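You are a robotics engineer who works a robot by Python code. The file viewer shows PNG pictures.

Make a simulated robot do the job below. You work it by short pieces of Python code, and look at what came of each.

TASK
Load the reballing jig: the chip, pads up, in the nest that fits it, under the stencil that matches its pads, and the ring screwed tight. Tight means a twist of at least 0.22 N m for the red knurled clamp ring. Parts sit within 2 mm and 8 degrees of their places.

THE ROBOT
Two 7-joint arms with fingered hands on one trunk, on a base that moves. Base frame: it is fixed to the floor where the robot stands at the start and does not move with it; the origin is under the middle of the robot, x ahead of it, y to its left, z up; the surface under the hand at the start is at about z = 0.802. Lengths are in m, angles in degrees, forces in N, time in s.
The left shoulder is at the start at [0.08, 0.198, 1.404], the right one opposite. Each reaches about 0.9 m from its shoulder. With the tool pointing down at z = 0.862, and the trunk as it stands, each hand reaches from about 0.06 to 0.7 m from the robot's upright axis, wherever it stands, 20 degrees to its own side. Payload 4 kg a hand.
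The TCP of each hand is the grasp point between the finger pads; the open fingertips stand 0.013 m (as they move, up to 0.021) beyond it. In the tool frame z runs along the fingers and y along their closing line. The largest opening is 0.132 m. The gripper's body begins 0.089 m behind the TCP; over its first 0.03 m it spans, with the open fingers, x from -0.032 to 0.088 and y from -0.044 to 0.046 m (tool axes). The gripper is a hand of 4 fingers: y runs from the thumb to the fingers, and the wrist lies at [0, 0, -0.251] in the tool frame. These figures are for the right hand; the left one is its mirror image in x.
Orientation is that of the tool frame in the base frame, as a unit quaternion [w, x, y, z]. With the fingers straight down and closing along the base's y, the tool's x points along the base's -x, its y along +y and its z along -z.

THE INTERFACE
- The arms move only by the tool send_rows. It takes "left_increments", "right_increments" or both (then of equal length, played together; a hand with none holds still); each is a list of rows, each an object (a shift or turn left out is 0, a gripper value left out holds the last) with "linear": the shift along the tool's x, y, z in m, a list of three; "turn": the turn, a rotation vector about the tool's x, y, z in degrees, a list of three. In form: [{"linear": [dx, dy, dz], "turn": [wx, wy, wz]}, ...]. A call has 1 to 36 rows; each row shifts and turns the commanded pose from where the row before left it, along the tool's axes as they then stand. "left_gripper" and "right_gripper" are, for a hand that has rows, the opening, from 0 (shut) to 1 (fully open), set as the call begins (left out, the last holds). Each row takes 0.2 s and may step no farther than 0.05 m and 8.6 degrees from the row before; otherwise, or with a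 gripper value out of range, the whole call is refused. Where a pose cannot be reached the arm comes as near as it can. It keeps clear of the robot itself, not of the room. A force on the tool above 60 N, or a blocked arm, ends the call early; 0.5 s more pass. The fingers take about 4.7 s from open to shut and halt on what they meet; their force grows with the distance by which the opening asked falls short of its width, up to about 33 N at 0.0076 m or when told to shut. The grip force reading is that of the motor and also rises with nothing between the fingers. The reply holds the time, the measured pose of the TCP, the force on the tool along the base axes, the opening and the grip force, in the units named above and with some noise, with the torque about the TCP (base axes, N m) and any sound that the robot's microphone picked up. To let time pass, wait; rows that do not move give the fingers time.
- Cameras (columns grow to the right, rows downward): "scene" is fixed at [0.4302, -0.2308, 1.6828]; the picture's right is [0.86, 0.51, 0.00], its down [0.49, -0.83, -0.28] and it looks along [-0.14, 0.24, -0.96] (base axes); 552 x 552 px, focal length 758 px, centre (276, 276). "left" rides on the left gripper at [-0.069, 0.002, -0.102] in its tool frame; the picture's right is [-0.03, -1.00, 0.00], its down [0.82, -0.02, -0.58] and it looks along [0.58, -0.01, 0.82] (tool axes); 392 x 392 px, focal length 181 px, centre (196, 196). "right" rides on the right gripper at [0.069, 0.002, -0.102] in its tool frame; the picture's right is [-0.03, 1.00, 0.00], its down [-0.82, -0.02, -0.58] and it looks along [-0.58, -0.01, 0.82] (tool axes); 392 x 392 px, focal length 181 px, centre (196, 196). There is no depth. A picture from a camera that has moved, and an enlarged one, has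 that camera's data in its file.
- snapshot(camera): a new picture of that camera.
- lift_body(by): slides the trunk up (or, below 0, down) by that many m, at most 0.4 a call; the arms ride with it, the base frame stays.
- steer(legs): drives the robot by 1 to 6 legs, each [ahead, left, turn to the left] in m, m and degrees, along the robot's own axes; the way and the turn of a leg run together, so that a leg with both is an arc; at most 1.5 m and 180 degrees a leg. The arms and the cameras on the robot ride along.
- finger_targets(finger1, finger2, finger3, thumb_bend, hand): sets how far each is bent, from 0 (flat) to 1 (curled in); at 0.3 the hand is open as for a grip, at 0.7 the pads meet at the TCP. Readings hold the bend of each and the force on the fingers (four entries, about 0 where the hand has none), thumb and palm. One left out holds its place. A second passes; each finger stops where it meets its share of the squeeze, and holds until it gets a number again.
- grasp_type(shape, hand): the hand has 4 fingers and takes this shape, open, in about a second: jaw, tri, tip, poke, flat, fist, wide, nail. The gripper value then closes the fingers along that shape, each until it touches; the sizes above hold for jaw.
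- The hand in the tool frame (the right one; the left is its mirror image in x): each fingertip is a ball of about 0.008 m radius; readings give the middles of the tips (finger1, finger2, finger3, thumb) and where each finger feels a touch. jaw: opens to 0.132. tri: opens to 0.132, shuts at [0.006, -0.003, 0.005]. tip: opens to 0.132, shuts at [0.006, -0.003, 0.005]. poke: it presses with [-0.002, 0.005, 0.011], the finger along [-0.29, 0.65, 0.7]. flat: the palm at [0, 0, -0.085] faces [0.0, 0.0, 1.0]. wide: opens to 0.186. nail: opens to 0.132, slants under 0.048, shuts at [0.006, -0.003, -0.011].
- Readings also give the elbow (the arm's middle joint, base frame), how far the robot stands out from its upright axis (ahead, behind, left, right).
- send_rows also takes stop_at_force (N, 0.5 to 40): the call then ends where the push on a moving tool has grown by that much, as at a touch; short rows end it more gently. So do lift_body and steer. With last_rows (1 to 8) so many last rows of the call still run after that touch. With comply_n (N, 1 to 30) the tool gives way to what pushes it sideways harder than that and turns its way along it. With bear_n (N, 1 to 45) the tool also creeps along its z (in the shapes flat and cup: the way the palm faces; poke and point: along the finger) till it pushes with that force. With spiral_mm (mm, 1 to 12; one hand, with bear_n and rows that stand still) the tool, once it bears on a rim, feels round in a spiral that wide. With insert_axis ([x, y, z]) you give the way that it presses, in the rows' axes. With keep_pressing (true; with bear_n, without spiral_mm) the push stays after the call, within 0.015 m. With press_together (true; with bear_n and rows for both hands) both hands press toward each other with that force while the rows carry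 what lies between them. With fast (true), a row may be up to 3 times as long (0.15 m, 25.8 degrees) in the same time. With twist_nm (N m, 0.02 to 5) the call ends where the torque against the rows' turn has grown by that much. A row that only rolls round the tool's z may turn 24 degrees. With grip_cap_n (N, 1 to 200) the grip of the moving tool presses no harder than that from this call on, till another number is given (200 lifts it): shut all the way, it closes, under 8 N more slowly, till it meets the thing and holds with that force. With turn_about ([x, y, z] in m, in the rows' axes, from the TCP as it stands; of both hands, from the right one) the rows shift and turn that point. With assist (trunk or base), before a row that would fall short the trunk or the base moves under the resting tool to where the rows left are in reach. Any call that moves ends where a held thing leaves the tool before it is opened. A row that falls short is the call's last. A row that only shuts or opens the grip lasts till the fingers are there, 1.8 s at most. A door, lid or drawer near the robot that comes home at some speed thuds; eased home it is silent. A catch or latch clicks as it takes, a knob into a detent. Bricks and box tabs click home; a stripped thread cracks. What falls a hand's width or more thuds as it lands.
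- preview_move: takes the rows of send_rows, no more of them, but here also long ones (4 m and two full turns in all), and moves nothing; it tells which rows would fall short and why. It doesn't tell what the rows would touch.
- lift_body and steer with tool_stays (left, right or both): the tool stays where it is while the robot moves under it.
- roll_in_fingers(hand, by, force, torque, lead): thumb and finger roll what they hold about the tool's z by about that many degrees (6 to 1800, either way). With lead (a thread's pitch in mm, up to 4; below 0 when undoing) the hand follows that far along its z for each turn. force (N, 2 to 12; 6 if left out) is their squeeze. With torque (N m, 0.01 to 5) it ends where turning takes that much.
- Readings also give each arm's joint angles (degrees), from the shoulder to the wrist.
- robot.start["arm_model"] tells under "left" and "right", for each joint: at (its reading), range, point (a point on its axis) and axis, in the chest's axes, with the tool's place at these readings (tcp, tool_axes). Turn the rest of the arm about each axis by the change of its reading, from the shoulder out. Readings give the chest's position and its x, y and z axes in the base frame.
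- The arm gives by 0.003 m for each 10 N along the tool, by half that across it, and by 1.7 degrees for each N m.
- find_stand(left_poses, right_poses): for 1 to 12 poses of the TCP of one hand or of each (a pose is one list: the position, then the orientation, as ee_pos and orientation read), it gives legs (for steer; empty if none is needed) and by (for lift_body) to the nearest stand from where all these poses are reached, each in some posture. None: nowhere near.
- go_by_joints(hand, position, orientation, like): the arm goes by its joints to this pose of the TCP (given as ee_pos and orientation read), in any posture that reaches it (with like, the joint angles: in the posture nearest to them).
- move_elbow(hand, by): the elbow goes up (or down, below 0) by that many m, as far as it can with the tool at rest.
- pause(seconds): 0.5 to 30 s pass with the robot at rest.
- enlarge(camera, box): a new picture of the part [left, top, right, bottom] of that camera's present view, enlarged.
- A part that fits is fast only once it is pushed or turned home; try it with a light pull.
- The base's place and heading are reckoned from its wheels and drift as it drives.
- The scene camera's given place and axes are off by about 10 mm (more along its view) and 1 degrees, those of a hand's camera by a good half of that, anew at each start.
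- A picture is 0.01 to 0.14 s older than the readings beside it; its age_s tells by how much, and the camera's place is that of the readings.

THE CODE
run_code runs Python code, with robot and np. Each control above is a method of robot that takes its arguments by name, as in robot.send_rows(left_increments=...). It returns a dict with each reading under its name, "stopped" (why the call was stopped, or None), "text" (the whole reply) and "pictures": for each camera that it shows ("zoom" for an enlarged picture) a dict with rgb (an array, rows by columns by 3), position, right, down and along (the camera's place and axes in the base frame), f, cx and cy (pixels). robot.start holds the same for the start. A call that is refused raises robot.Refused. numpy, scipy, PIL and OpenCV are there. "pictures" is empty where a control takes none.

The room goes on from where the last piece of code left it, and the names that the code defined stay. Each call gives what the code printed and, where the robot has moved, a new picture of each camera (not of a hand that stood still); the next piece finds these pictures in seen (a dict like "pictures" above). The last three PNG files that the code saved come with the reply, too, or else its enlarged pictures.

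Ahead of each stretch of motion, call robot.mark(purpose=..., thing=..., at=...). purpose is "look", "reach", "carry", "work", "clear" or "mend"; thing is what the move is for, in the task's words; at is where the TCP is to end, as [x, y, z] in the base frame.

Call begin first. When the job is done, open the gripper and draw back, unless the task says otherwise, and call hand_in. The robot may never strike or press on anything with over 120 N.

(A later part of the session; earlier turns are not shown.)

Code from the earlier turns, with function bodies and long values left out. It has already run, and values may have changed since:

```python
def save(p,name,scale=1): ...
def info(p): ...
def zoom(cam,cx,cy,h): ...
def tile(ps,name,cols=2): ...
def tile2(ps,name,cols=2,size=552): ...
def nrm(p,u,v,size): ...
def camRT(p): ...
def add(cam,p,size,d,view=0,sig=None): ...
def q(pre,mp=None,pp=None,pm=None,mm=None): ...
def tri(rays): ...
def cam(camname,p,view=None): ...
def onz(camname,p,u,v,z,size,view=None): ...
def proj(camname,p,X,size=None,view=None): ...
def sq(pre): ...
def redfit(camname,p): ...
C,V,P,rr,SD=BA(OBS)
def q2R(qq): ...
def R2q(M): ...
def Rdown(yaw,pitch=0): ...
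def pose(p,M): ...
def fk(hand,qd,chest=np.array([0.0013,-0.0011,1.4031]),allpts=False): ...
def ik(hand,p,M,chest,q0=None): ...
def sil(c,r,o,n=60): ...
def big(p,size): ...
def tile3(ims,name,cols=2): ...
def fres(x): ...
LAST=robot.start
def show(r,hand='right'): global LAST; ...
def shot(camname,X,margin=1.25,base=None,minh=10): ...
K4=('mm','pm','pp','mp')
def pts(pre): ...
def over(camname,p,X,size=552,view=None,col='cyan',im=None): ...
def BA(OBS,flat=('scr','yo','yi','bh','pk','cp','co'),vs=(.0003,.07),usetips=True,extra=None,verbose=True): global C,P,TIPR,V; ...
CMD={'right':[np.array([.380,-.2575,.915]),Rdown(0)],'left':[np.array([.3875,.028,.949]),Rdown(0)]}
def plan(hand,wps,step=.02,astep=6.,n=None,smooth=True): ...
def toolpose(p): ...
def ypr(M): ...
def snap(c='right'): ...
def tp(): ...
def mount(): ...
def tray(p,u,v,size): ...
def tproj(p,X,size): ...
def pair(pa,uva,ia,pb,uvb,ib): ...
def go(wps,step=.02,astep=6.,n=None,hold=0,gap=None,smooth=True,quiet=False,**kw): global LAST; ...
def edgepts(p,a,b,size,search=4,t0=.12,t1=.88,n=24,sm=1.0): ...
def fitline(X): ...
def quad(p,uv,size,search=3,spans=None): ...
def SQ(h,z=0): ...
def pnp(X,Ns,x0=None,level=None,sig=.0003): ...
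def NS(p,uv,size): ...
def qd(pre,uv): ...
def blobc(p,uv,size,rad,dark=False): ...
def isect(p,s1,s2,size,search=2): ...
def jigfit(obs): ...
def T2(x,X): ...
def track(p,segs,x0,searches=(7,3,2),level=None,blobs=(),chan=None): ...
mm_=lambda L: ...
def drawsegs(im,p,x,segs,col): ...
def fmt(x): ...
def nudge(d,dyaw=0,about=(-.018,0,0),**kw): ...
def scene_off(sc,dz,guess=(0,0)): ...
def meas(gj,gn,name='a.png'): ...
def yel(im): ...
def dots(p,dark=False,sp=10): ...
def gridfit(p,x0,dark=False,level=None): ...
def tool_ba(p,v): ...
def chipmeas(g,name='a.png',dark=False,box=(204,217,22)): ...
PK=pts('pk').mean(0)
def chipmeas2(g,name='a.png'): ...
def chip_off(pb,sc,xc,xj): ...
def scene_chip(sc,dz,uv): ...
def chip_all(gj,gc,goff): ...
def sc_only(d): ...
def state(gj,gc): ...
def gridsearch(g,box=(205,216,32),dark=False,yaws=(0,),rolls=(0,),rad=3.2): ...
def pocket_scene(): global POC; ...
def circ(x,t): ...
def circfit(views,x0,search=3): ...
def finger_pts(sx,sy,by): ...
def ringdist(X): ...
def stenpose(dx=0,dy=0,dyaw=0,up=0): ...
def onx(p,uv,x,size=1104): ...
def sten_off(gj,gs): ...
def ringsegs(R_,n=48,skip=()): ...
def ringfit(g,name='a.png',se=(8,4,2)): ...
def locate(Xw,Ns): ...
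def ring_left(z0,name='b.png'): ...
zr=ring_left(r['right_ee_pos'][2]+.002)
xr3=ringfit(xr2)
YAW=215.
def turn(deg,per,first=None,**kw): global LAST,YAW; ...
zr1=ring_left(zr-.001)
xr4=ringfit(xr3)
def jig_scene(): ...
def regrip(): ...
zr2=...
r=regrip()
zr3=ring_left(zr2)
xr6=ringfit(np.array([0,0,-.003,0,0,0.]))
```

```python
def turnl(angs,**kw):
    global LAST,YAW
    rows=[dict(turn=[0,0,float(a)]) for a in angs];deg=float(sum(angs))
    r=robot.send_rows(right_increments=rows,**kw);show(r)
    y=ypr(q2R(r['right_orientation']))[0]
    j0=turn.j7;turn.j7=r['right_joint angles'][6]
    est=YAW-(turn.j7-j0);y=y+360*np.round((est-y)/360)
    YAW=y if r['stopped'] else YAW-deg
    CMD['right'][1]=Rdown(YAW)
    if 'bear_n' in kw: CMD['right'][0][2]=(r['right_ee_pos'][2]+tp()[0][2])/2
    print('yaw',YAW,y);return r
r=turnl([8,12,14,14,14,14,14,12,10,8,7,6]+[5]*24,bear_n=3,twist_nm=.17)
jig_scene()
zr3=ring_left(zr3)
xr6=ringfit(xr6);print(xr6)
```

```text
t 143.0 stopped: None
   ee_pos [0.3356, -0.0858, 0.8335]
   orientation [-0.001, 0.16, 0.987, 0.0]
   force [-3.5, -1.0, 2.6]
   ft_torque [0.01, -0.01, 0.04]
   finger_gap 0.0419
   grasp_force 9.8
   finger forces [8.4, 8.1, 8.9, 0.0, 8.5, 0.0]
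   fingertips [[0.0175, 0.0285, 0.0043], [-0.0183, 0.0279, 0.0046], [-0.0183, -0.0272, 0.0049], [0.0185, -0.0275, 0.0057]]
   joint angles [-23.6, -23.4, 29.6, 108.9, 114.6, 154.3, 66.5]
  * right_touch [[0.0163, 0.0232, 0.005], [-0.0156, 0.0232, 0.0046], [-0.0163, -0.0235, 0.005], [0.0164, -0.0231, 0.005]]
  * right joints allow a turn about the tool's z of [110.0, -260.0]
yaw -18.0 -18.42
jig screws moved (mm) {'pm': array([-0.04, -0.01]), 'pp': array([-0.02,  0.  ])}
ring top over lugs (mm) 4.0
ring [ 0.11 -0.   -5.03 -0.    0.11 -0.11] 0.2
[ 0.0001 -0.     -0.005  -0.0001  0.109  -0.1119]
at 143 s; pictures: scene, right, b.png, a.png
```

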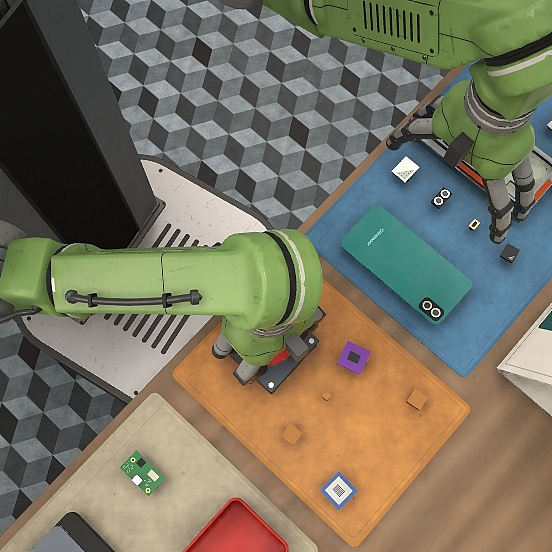

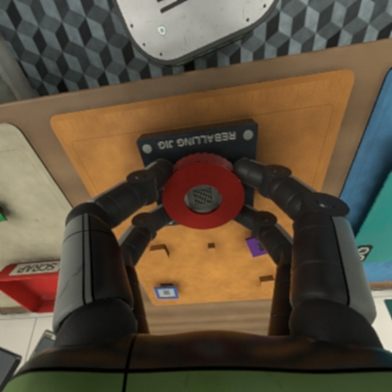

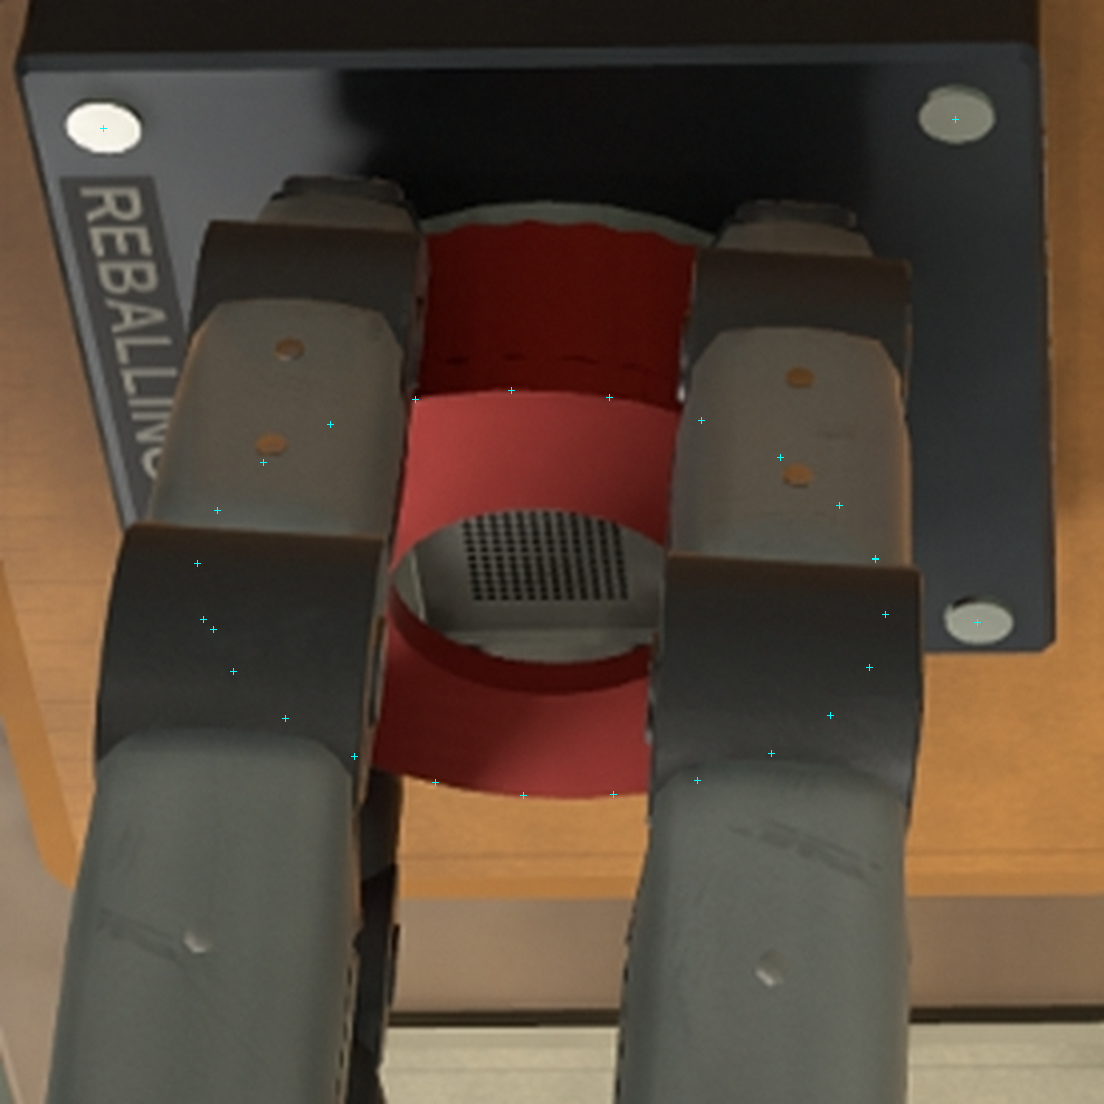

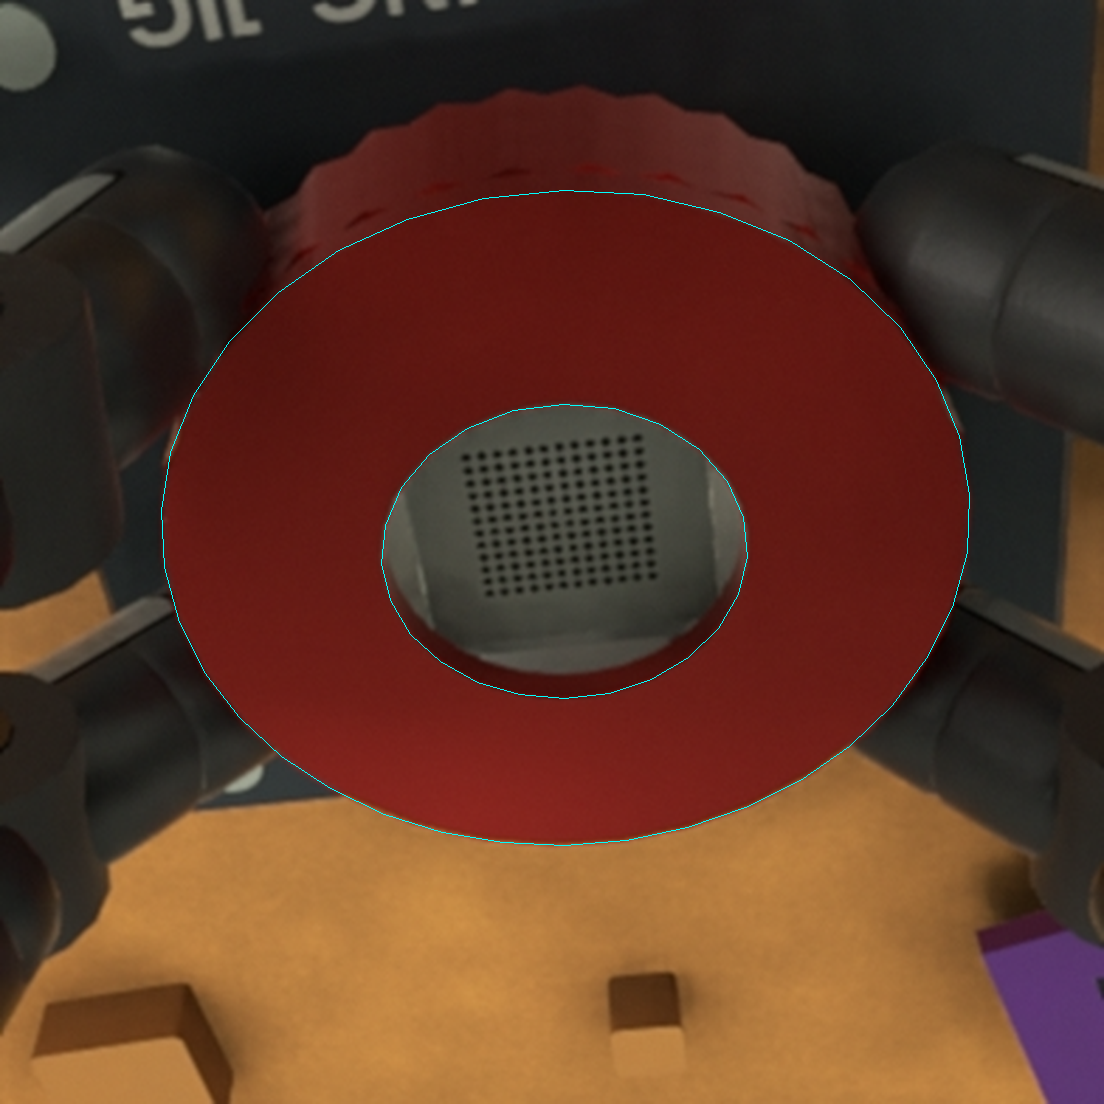

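```python
def turnl(angs,first=None,**kw):
    global LAST,YAW
    rows=[dict(turn=[0,0,float(a)]) for a in angs];deg=float(sum(angs))
    if first is not None:
        rows[0]['linear']=(CMD['right'][1].T@np.array(first)).tolist();CMD['right'][0]=CMD['right'][0]+first
    r=robot.send_rows(right_increments=rows,**kw);show(r)
    y=ypr(q2R(r['right_orientation']))[0]
    j0=turn.j7;turn.j7=r['right_joint angles'][6]
    est=YAW-(turn.j7-j0);y=y+360*np.round((est-y)/360)
    YAW=y if r['stopped'] else YAW-deg
    CMD['right'][1]=Rdown(YAW)
    if 'bear_n' in kw: CMD['right'][0][2]=(r['right_ee_pos'][2]+tp()[0][2])/2
    print('yaw',YAW,y);return r
r=turnl([4.5]*22,first=np.array([-.0004,-.0001,0]),bear_n=3,twist_nm=.22)
jig_scene()
zr3=ring_left(zr3)
xr6=ringfit(xr6);print(xr6)
```

```text
t 147.9 stopped: None
   ee_pos [0.3363, -0.0857, 0.8315]
   orientation [-0.002, 0.854, 0.521, 0.0]
   force [-0.9, 0.2, 2.9]
   ft_torque [0.03, 0.03, 0.03]
   finger_gap 0.0424
   grasp_force 10.7
   finger forces [8.5, 8.3, 9.0, 0.1, 8.8, 0.0]
   fingertips [[0.0176, 0.0273, 0.0043], [-0.0178, 0.0282, 0.0044], [-0.0183, -0.0272, 0.0049], [0.0185, -0.0275, 0.0057]]
   joint angles [-23.4, -11.7, 8.6, 121.4, 104.7, 165.3, 155.3]
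  * right_touch [[0.0156, 0.0229, 0.0037], [-0.0167, 0.0232, 0.0036], [-0.0159, -0.0245, 0.0049], [0.0163, -0.0227, 0.0052]]
  * right joints allow a turn about the tool's z of [10.0, -360.0]
yaw -117.0 -117.23
jig screws moved (mm) {'pp': array([0.85, 0.31])}
ring top over lugs (mm) 3.5
ring [ 0.01 -0.02 -5.41 -0.    0.28 -0.03] 0.25
[ 0.     -0.     -0.0054 -0.0001  0.2824 -0.0253]
at 148 s; pictures: scene, right, b.png, a.png
```

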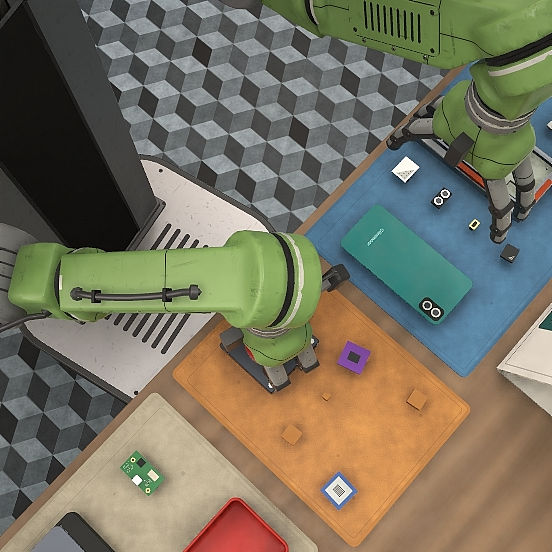

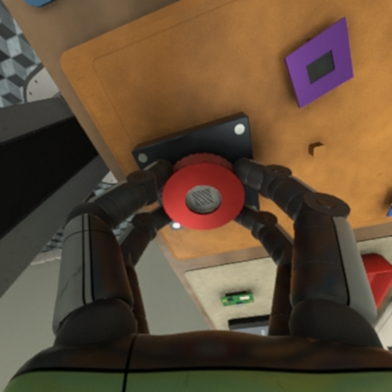

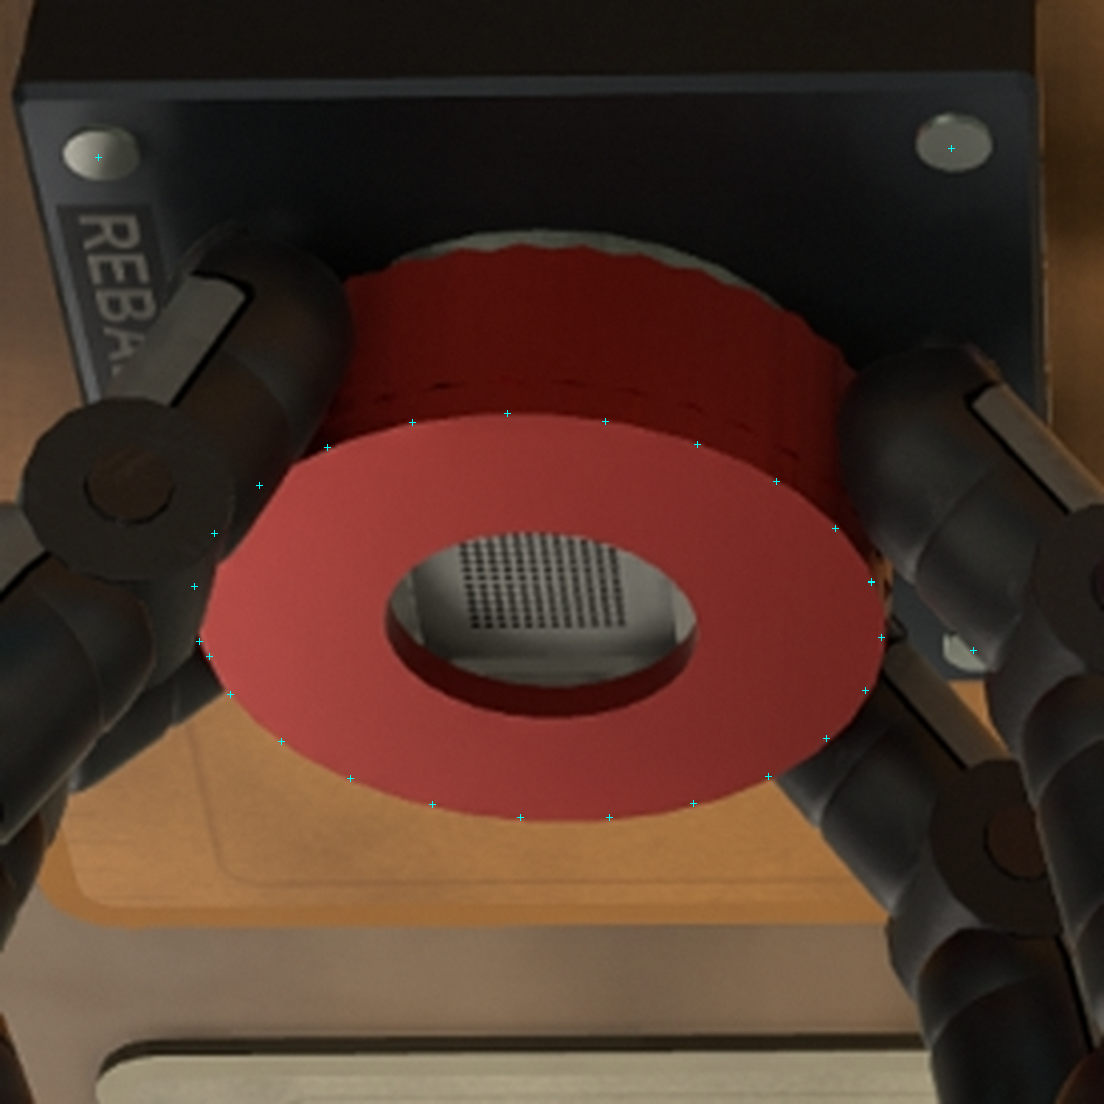

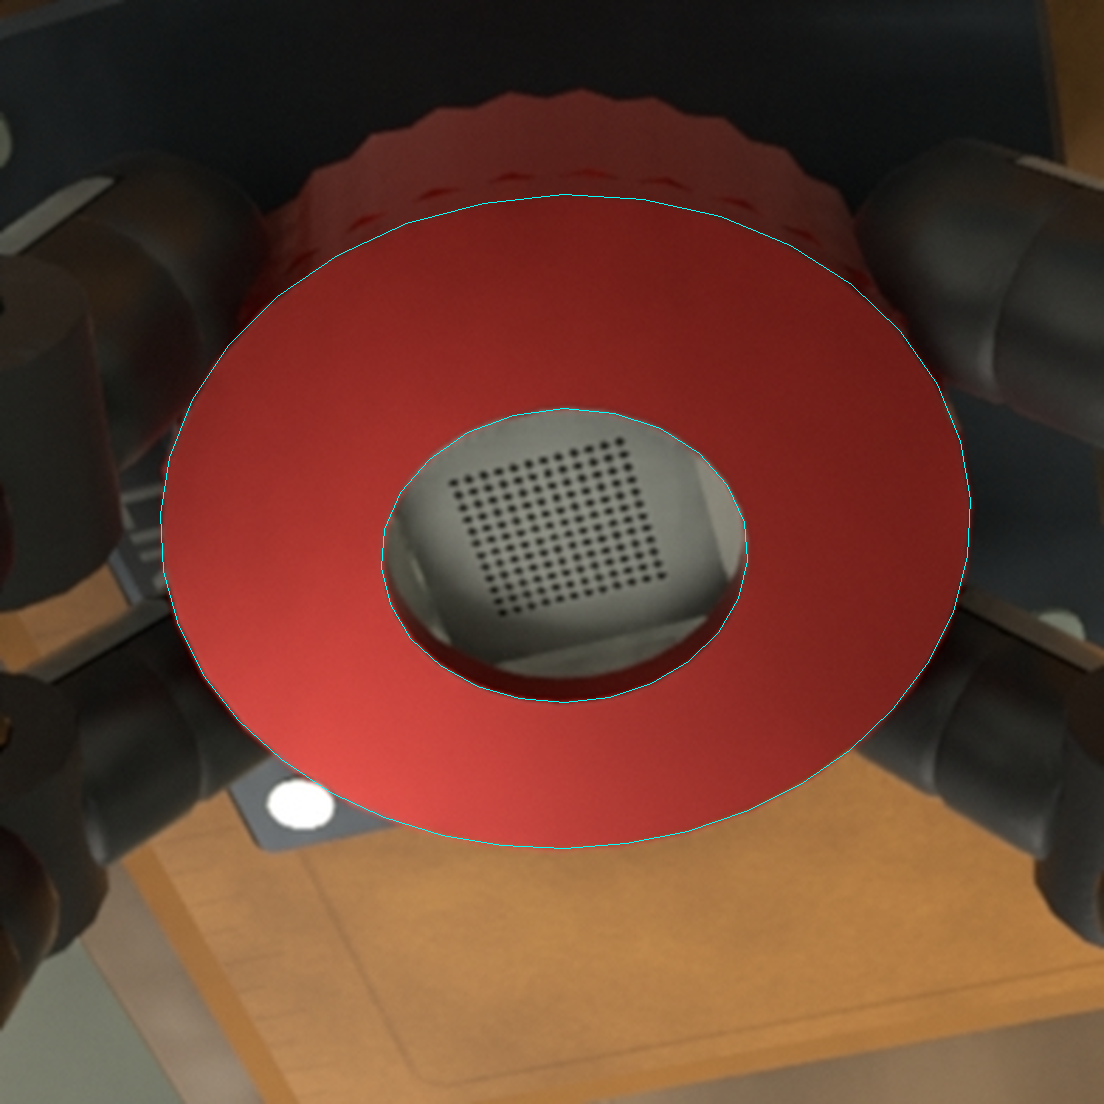

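```python
robot.mark(purpose='work',thing='red knurled clamp ring',at=[float(PK[0]),float(PK[1]),0.835])
r=go(None,hold=3,gap=.060,quiet=True);print('open',r['stopped'],r['right_finger forces'],r['right_finger_gap'],r['right_ee_pos'],r['right_force'])
assert max(r['right_finger forces'])<.6 and r['right_finger_gap']>.055
dz=0.8352-(r['right_ee_pos'][2]+tp()[0][2])/2;print(dz)
D=235-YAW
r=turnl([-8]+[-(D-8)/15]*15,first=np.array([0,0,dz]));assert not r['stopped']
x=ringfit(np.array([0,0,-.002,0,0,0.]));assert abs(x[:2]).max()<.003
p,M=CMD['right'];d=np.r_[x[:2]-[-.0001,.0001],0]
r=go([(p+M@d,None)] if np.linalg.norm(d)>.0007 else None,n=1,hold=5,gap=.036,grip_cap_n=10)
zr3=ring_left(zr3)
xr6=ringfit(x);print(xr6)
```

```text
open None [0.0, 0.0, 0.0, 0.1, 0.1, 0.1] 0.0602 [0.3365, -0.0855, 0.831] [-0.1, -0.1, -0.9]
0.0038165899870669096
t 153.4 stopped: None
   ee_pos [0.3363, -0.0857, 0.8362]
   orientation [0.0, 0.888, 0.46, 0.001]
   force [-0.2, 0.0, 0.7]
   ft_torque [-0.04, -0.02, -0.01]
   finger_gap 0.0602
   grasp_force 0.1
   finger forces [0.0, 0.0, 0.0, 0.0, 0.1, 0.0]
   fingertips [[0.0173, 0.038, 0.0049], [-0.0182, 0.0385, 0.0065], [-0.0186, -0.0383, 0.0051], [0.0194, -0.0378, 0.0048]]
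   joint angles [-23.7, -50.2, 74.2, 78.0, 134.8, 127.4, -166.4]
  * right joints allow a turn about the tool's z of [360.0, -10.0]
yaw 235.0 234.76999999999998
ring [ 0.28  0.29 -2.82  0.    0.15  0.02] 0.23
t 155.3 stopped: None
   ee_pos [0.3365, -0.0861, 0.8364]
   orientation [-0.001, 0.889, 0.459, 0.001]
   force [0.7, 0.8, 0.5]
   ft_torque [-0.02, 0.0, -0.01]
   finger_gap 0.043
   grasp_force 9.8
   finger forces [7.4, 9.7, 8.0, 0.0, 9.5, 0.0]
   fingertips [[0.0186, 0.028, 0.0053], [-0.0186, 0.0303, 0.0051], [-0.0183, -0.0277, 0.0049], [0.0197, -0.0278, 0.0053]]
   joint angles [-23.7, -50.3, 74.2, 78.1, 134.7, 127.4, -166.2]
  * left_mean force [-0.06, 0.05, -0.07]
  * right_mean force [0.0, -0.11, -0.02]
  * right_touch [[0.015, 0.0236, 0.0048], [-0.0167, 0.0236, 0.005], [-0.015, -0.0236, 0.005], [0.0157, -0.0248, 0.0051]]
  * right joints allow a turn about the tool's z of [360.0, -10.0]
   cmd [ 0.337  -0.0864  0.8359] [-125.    0.    0.] cam [ 0.3361 -0.0861  0.8356] [-125.24    0.09    0.03]
ring top over lugs (mm) 3.5
ring [ 0.03  0.25 -2.47 -0.    0.11 -0.12] 0.26
[ 0.      0.0003 -0.0025 -0.0001  0.1106 -0.1159]
at 155 s; pictures: scene, right, b.png, a.png
```

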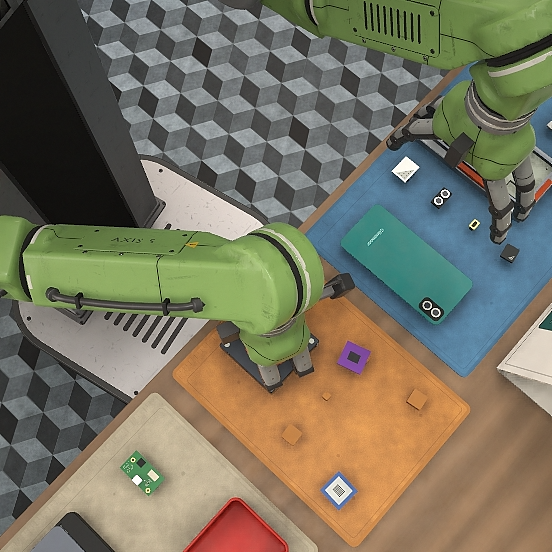

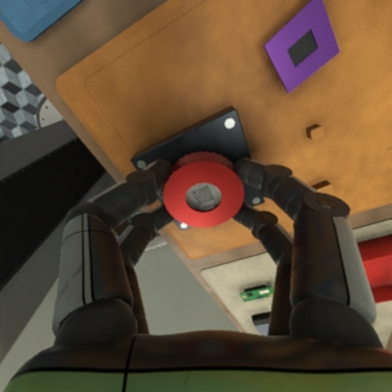

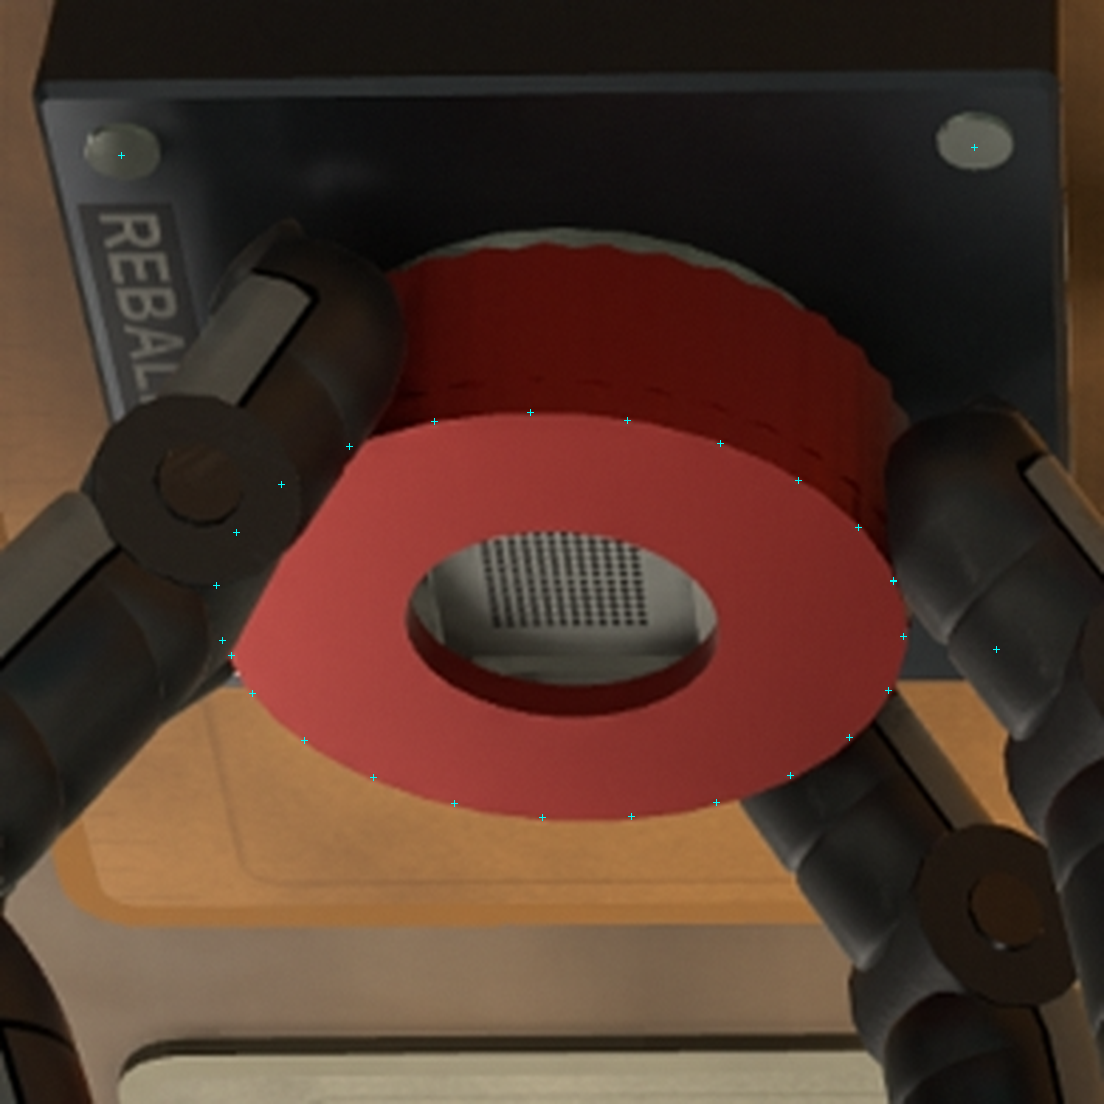

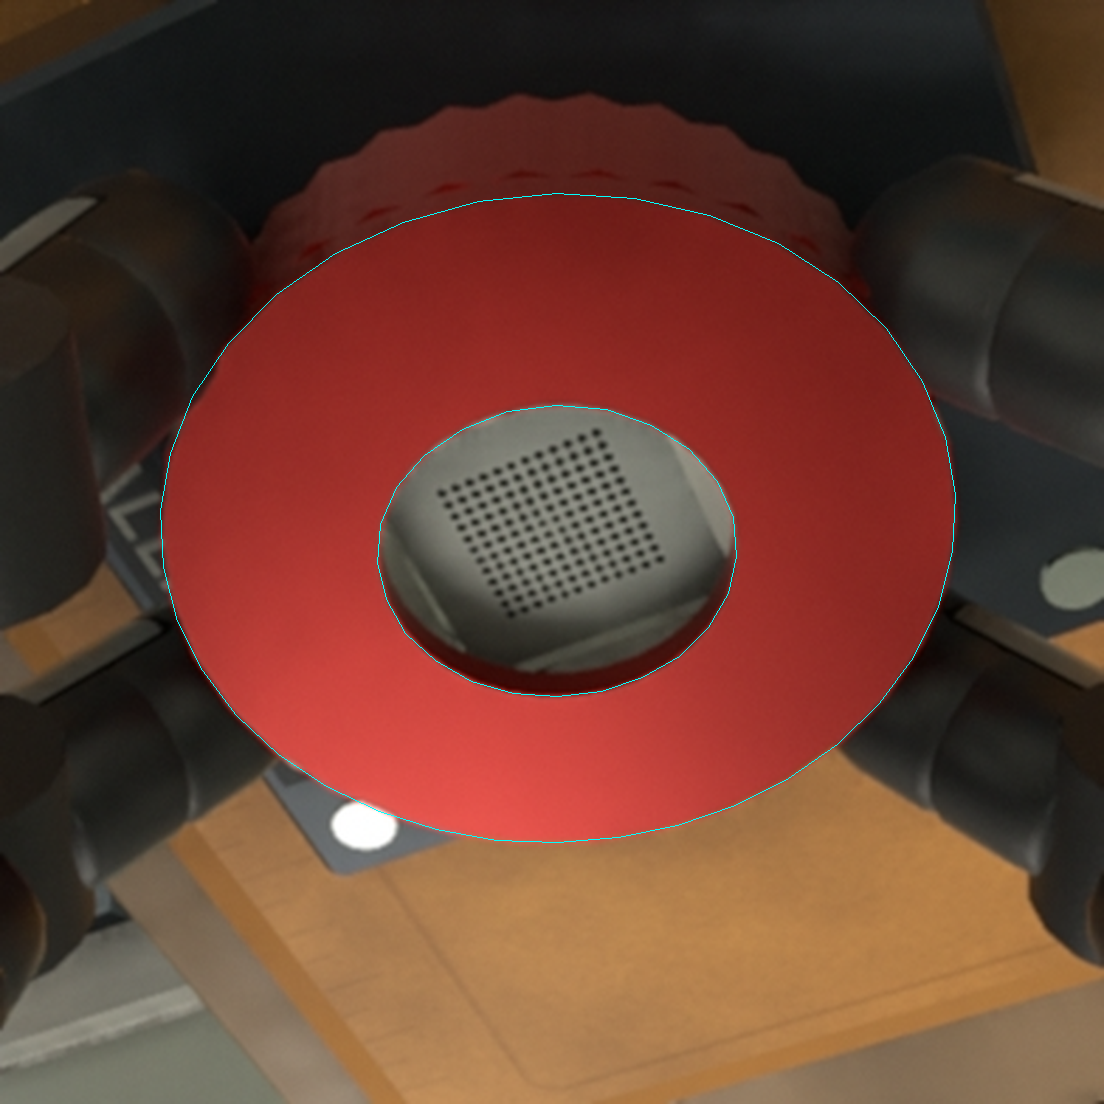

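```python
r=turnl([5.5]*36,bear_n=3,twist_nm=.22)
print(r['text'][:400])
jig_scene()
zr3=ring_left(zr3)
xr6=ringfit(xr6);print(xr6)
```

```text
t 158.6 stopped: stopped in row 15 (right hand): the torque grew by the amount asked; the commanded pose is now the measured one
   ee_pos [0.337, -0.0853, 0.8347]
   orientation [0.001, 0.992, -0.125, 0.0]
   force [1.8, -0.9, 0.4]
   ft_torque [0.01, 0.0, -0.21]
   finger_gap 0.0423
   grasp_force 10.0
   finger forces [11.1, 12.1, 10.3, 0.0, 12.3, 0.1]
   fingertips [[0.0186, 0.028, 0.0053], [-0.0186, 0.0303, 0.0051], [-0.0177, -0.0282, 0.004], [0.019, -0.0271, 0.0053]]
   joint angles [-23.8, -43.6, 63.4, 86.1, 129.9, 134.3, -101.7]
  * right_touch [[0.0143, 0.0232, 0.0054], [-0.0159, 0.0247, 0.0052], [-0.0148, -0.0256, 0.0037], [0.0148, -0.0238, 0.0038]]
  * right joints allow a turn about the tool's z of [290.0, -80.0]
  * stopped in row 15 (right hand) the torque grew by the amount asked; the commanded pose is now the measured one
yaw 165.64 165.64
time_s: 158.6
left_ee_pos: [0.4303, 0.1501, 0.946]
left_orientation: [-0.002, -0.611, 0.792, 0.001]
left_force: [-0.2, -0.2, -0.3]
left_ft_torque: [-0.01, 0.01, 0.02]
left_finger_gap: 0.1318
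left_grasp_force: 0.1
left_shape: jaw
left_bend: [0.3, 0.3, 0.3, 0.3]
left_finger forces: [0.1, 0.0, 0.1, 0.0, 0.0, 0.1]
left_fingertips: [[-0.0179, 0.074, 0.0045], [0.0184, 0.0744, 0.0046], [0.0176, -0.0732, 
jig screws moved (mm) {'mm': array([-1.93, -2.39]), 'pm': array([-0.04, -0.01]), 'pp': array([-0.02,  0.  ])}
ring top over lugs (mm) 2.7
ring [-0.08  0.33 -2.87 -0.    0.14 -0.22] 0.29
[-0.0001  0.0003 -0.0029 -0.0003  0.1431 -0.2204]
at 159 s; pictures: scene, right, b.png, a.png
```

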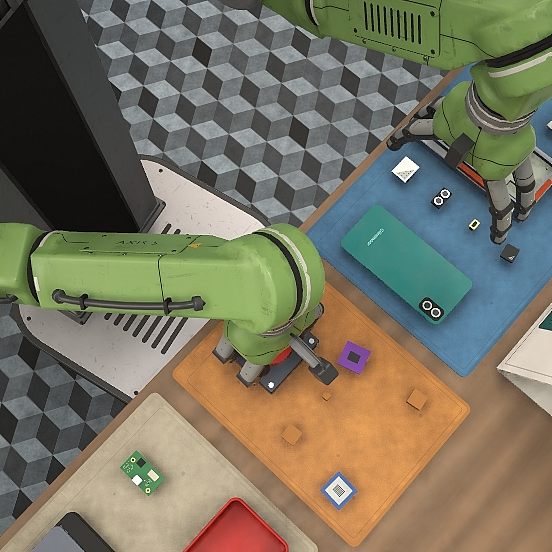

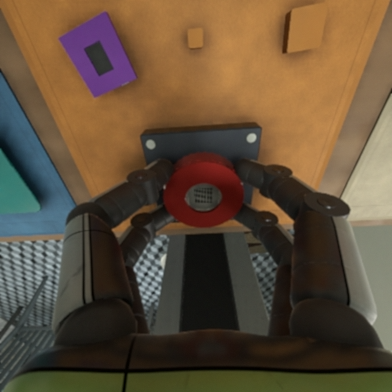

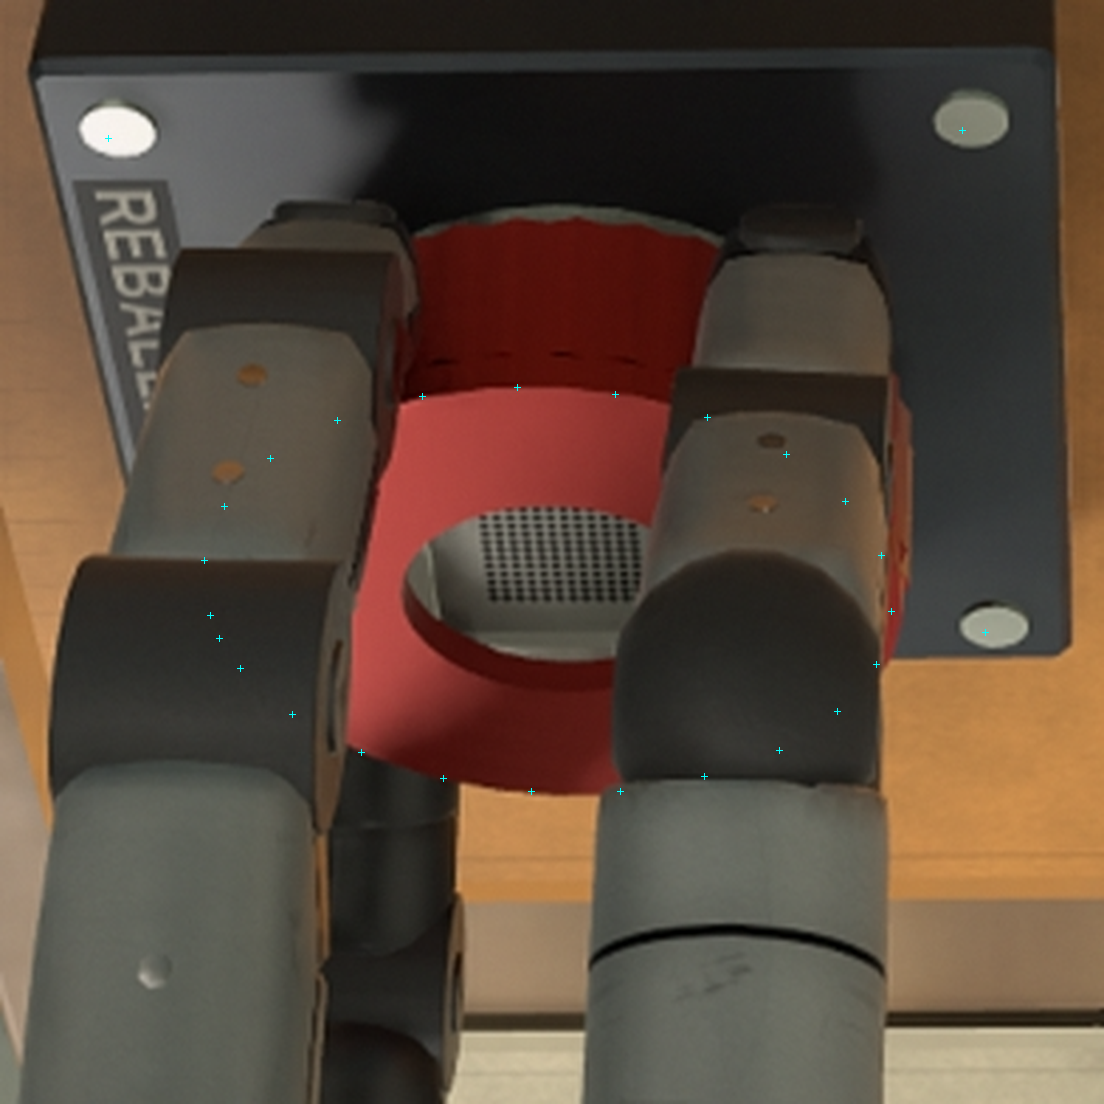

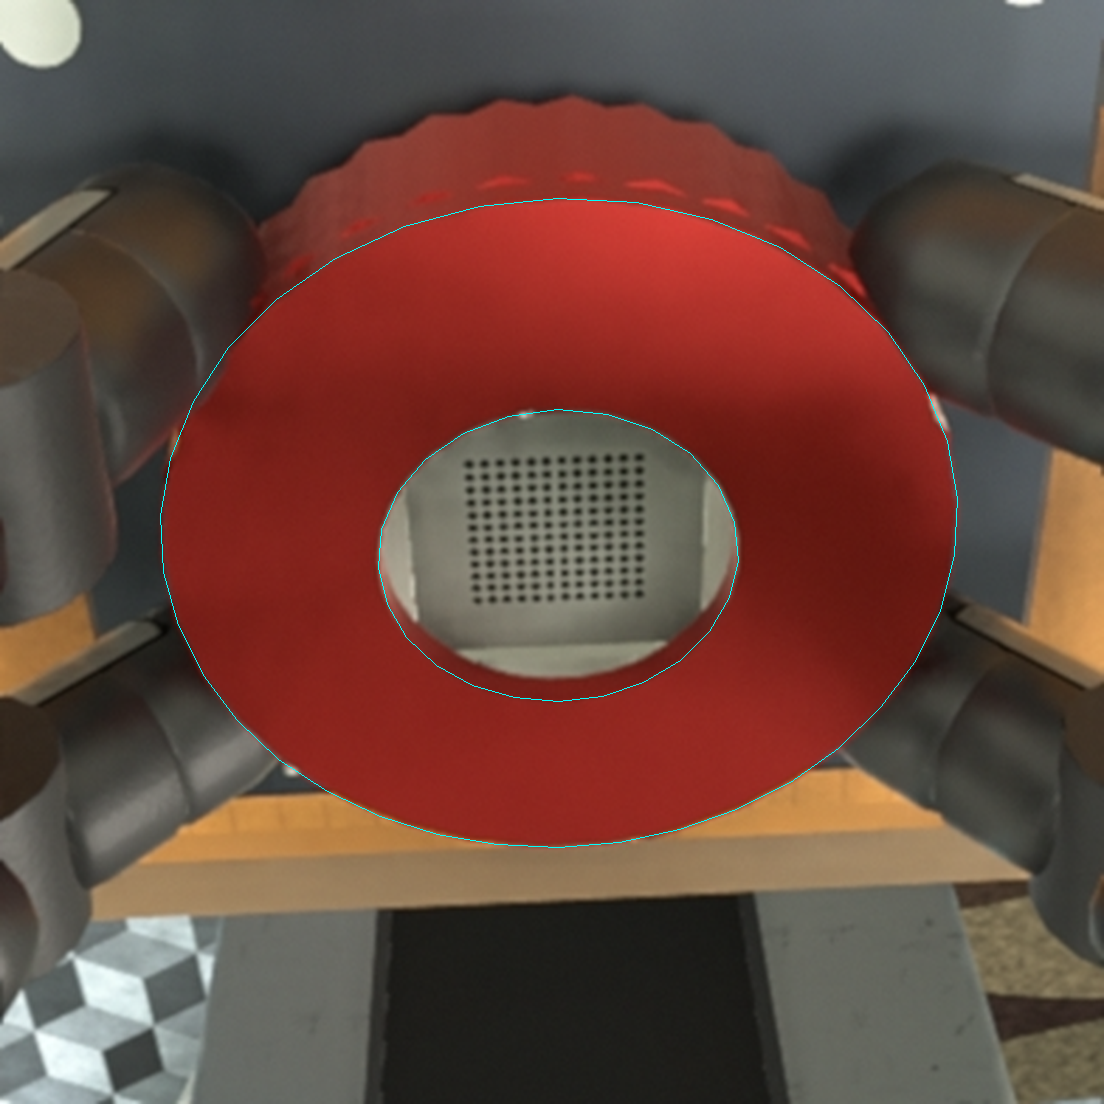

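```python
print([l for l in r['text'].split('\n') if 'sound' in l.lower() or 'heard' in l.lower() or 'crack' in l.lower()])
log=[]
tq=-.21;tot=0
for i in range(10):
    a=2.0 if tq<.12 else (1.5 if tq<.2 else 1.0)
    r=robot.send_rows(right_increments=[dict(turn=[0,0,a/2])]*2,twist_nm=float(max(.25,.6-tq)))
    LAST=r;tot+=a
    tq=r['right_ft_torque'][2]
    print(i,tot,r['time_s'],r['stopped'],'tq',r['right_ft_torque'],'F',r['right_force'],'yaw',ypr(q2R(r['right_orientation']))[0],r['right_finger forces'],[l for l in r['text'].split('\n') if 'sound' in l.lower() or 'crack' in l.lower()])
    if tq>=.30 or r['stopped']: break
YAW-=tot;CMD['right'][1]=Rdown(YAW);turn.j7=r['right_joint angles'][6]
jig_scene()
xr6=ringfit(xr6);print(xr6)
s=robot.snapshot(camera='right');print({k:s[k] for k in s if 'torque' in k})
```

```text
[]
0 2.0 159.4 None tq [-0.01, -0.03, 0.26] F [-1.1, -2.4, 0.1] yaw 163.9 [14.8, 12.9, 13.2, 0.1, 9.6, 0.1] []
1 3.0 160.0 None tq [-0.01, -0.02, 0.37] F [1.2, -1.7, 0.5] yaw 163.32 [16.4, 11.4, 14.1, 0.1, 9.8, 0.0] []
jig screws moved (mm) {'pm': array([-0.04, -0.01]), 'pp': array([-0.02,  0.  ])}
ring [-0.02  0.39 -2.79 -0.    0.19 -0.11] 0.27
[-0.      0.0004 -0.0028 -0.0002  0.1916 -0.1107]
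{}
at 160 s; pictures: scene, a.png
```

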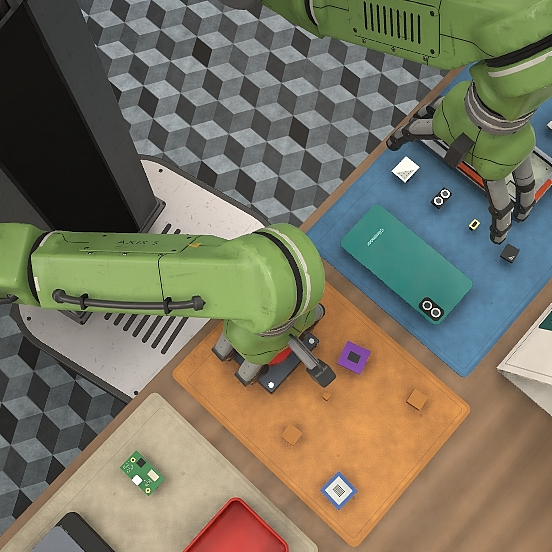

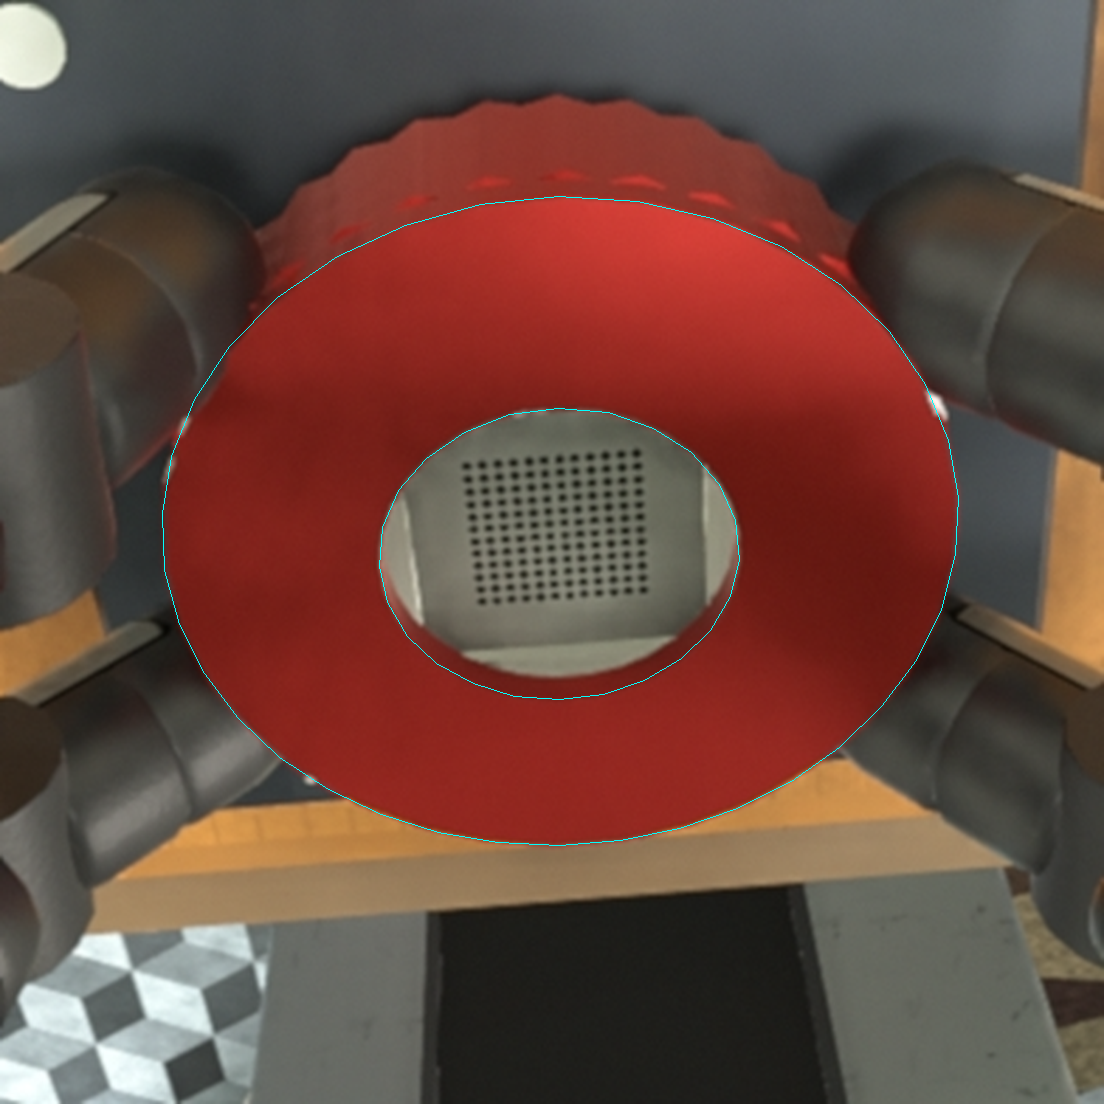

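```python
r=robot.pause(seconds=.5);print('standing twist',r['right_ft_torque'],r['stopped'])
assert r['right_ft_torque'][2]>.27
END=np.array([0.335,-0.23,0.955])
robot.mark(purpose='clear',thing='red knurled clamp ring',at=END.tolist())
r=go(None,hold=3,gap=.075,quiet=True);print('open',r['stopped'],r['right_finger forces'],r['right_finger_gap'],r['right_ee_pos'],r['right_ft_torque'])
assert max(r['right_finger forces'])<.6 and r['right_finger_gap']>.055
p=CMD['right'][0].copy()
wps=[(p+[0,0,.05],None),(p+[0,-.03,.09],None),(END,None)]
rows,_=plan('right',wps,.025,6.,None,True)
pv=robot.preview_move(right_increments=rows);print(pv['text'][:400])
r=go(wps,step=.025,gap=.132,grip_cap_n=200)
jig_scene()
zr4=ring_left(zr3)
save(zoom('scene',268,343,52),'a.png',2)
```

```text
standing twist [0.0, -0.02, 0.4] None
open None [0.1, 0.0, 0.0, 0.1, 0.1, 0.1] 0.0733 [0.3372, -0.0848, 0.8349] [0.0, 0.0, 0.03]
right hand would fall short: row 11 (row 11: the arm would meet the robot's body; short by 0.006 m and 0.0 degrees; the last pose is in reach with the trunk moved by 0.1 m; with assist the robot looks for a place from which the rows are in reach)
right fingertips at the last pose, as now bent (base frame): [[0.337, -0.278, 0.95], [0.303, -0.266, 0.95], [0.33, -0.181, 0.95], [0.364, -0.191, 0.95]]
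t 164.8 stopped: None
   ee_pos [0.334, -0.2256, 0.9552]
   orientation [0.0, 0.988, -0.152, 0.001]
   force [0.0, -1.1, 0.0]
   ft_torque [-0.03, 0.01, -0.01]
   finger_gap 0.132
   grasp_force 0.1
   finger forces [0.0, 0.0, 0.0, 0.1, 0.1, 0.1]
   fingertips [[0.0183, 0.0736, 0.0044], [-0.0175, 0.0737, 0.0057], [-0.0178, -0.0742, 0.0052], [0.0182, -0.0743, 0.0051]]
   joint angles [6.0, -61.5, 90.9, 88.2, 108.1, 161.5, -150.4]
  * right hand out of reach, approached as far as the arm can row 11 (row 11: the arm would meet the robot's body; short by 0.006 m and 0.0 degrees)
  * right joints allow a turn about the tool's z of [320.0, -10.0]
   cmd [ 0.335 -0.23   0.955] [162.64   0.     0.  ] cam [ 0.334  -0.2242  0.9532] [162.67   0.08  -0.15]
jig screws moved (mm) {'mm': array([-0.08,  0.01]), 'pm': array([-0.04, -0.01]), 'pp': array([-0.03,  0.  ]), 'mp': array([-0.05, -0.12])}
ring top over lugs (mm) 2.9
at 165 s; pictures: scene, right, b.png, a.png
```

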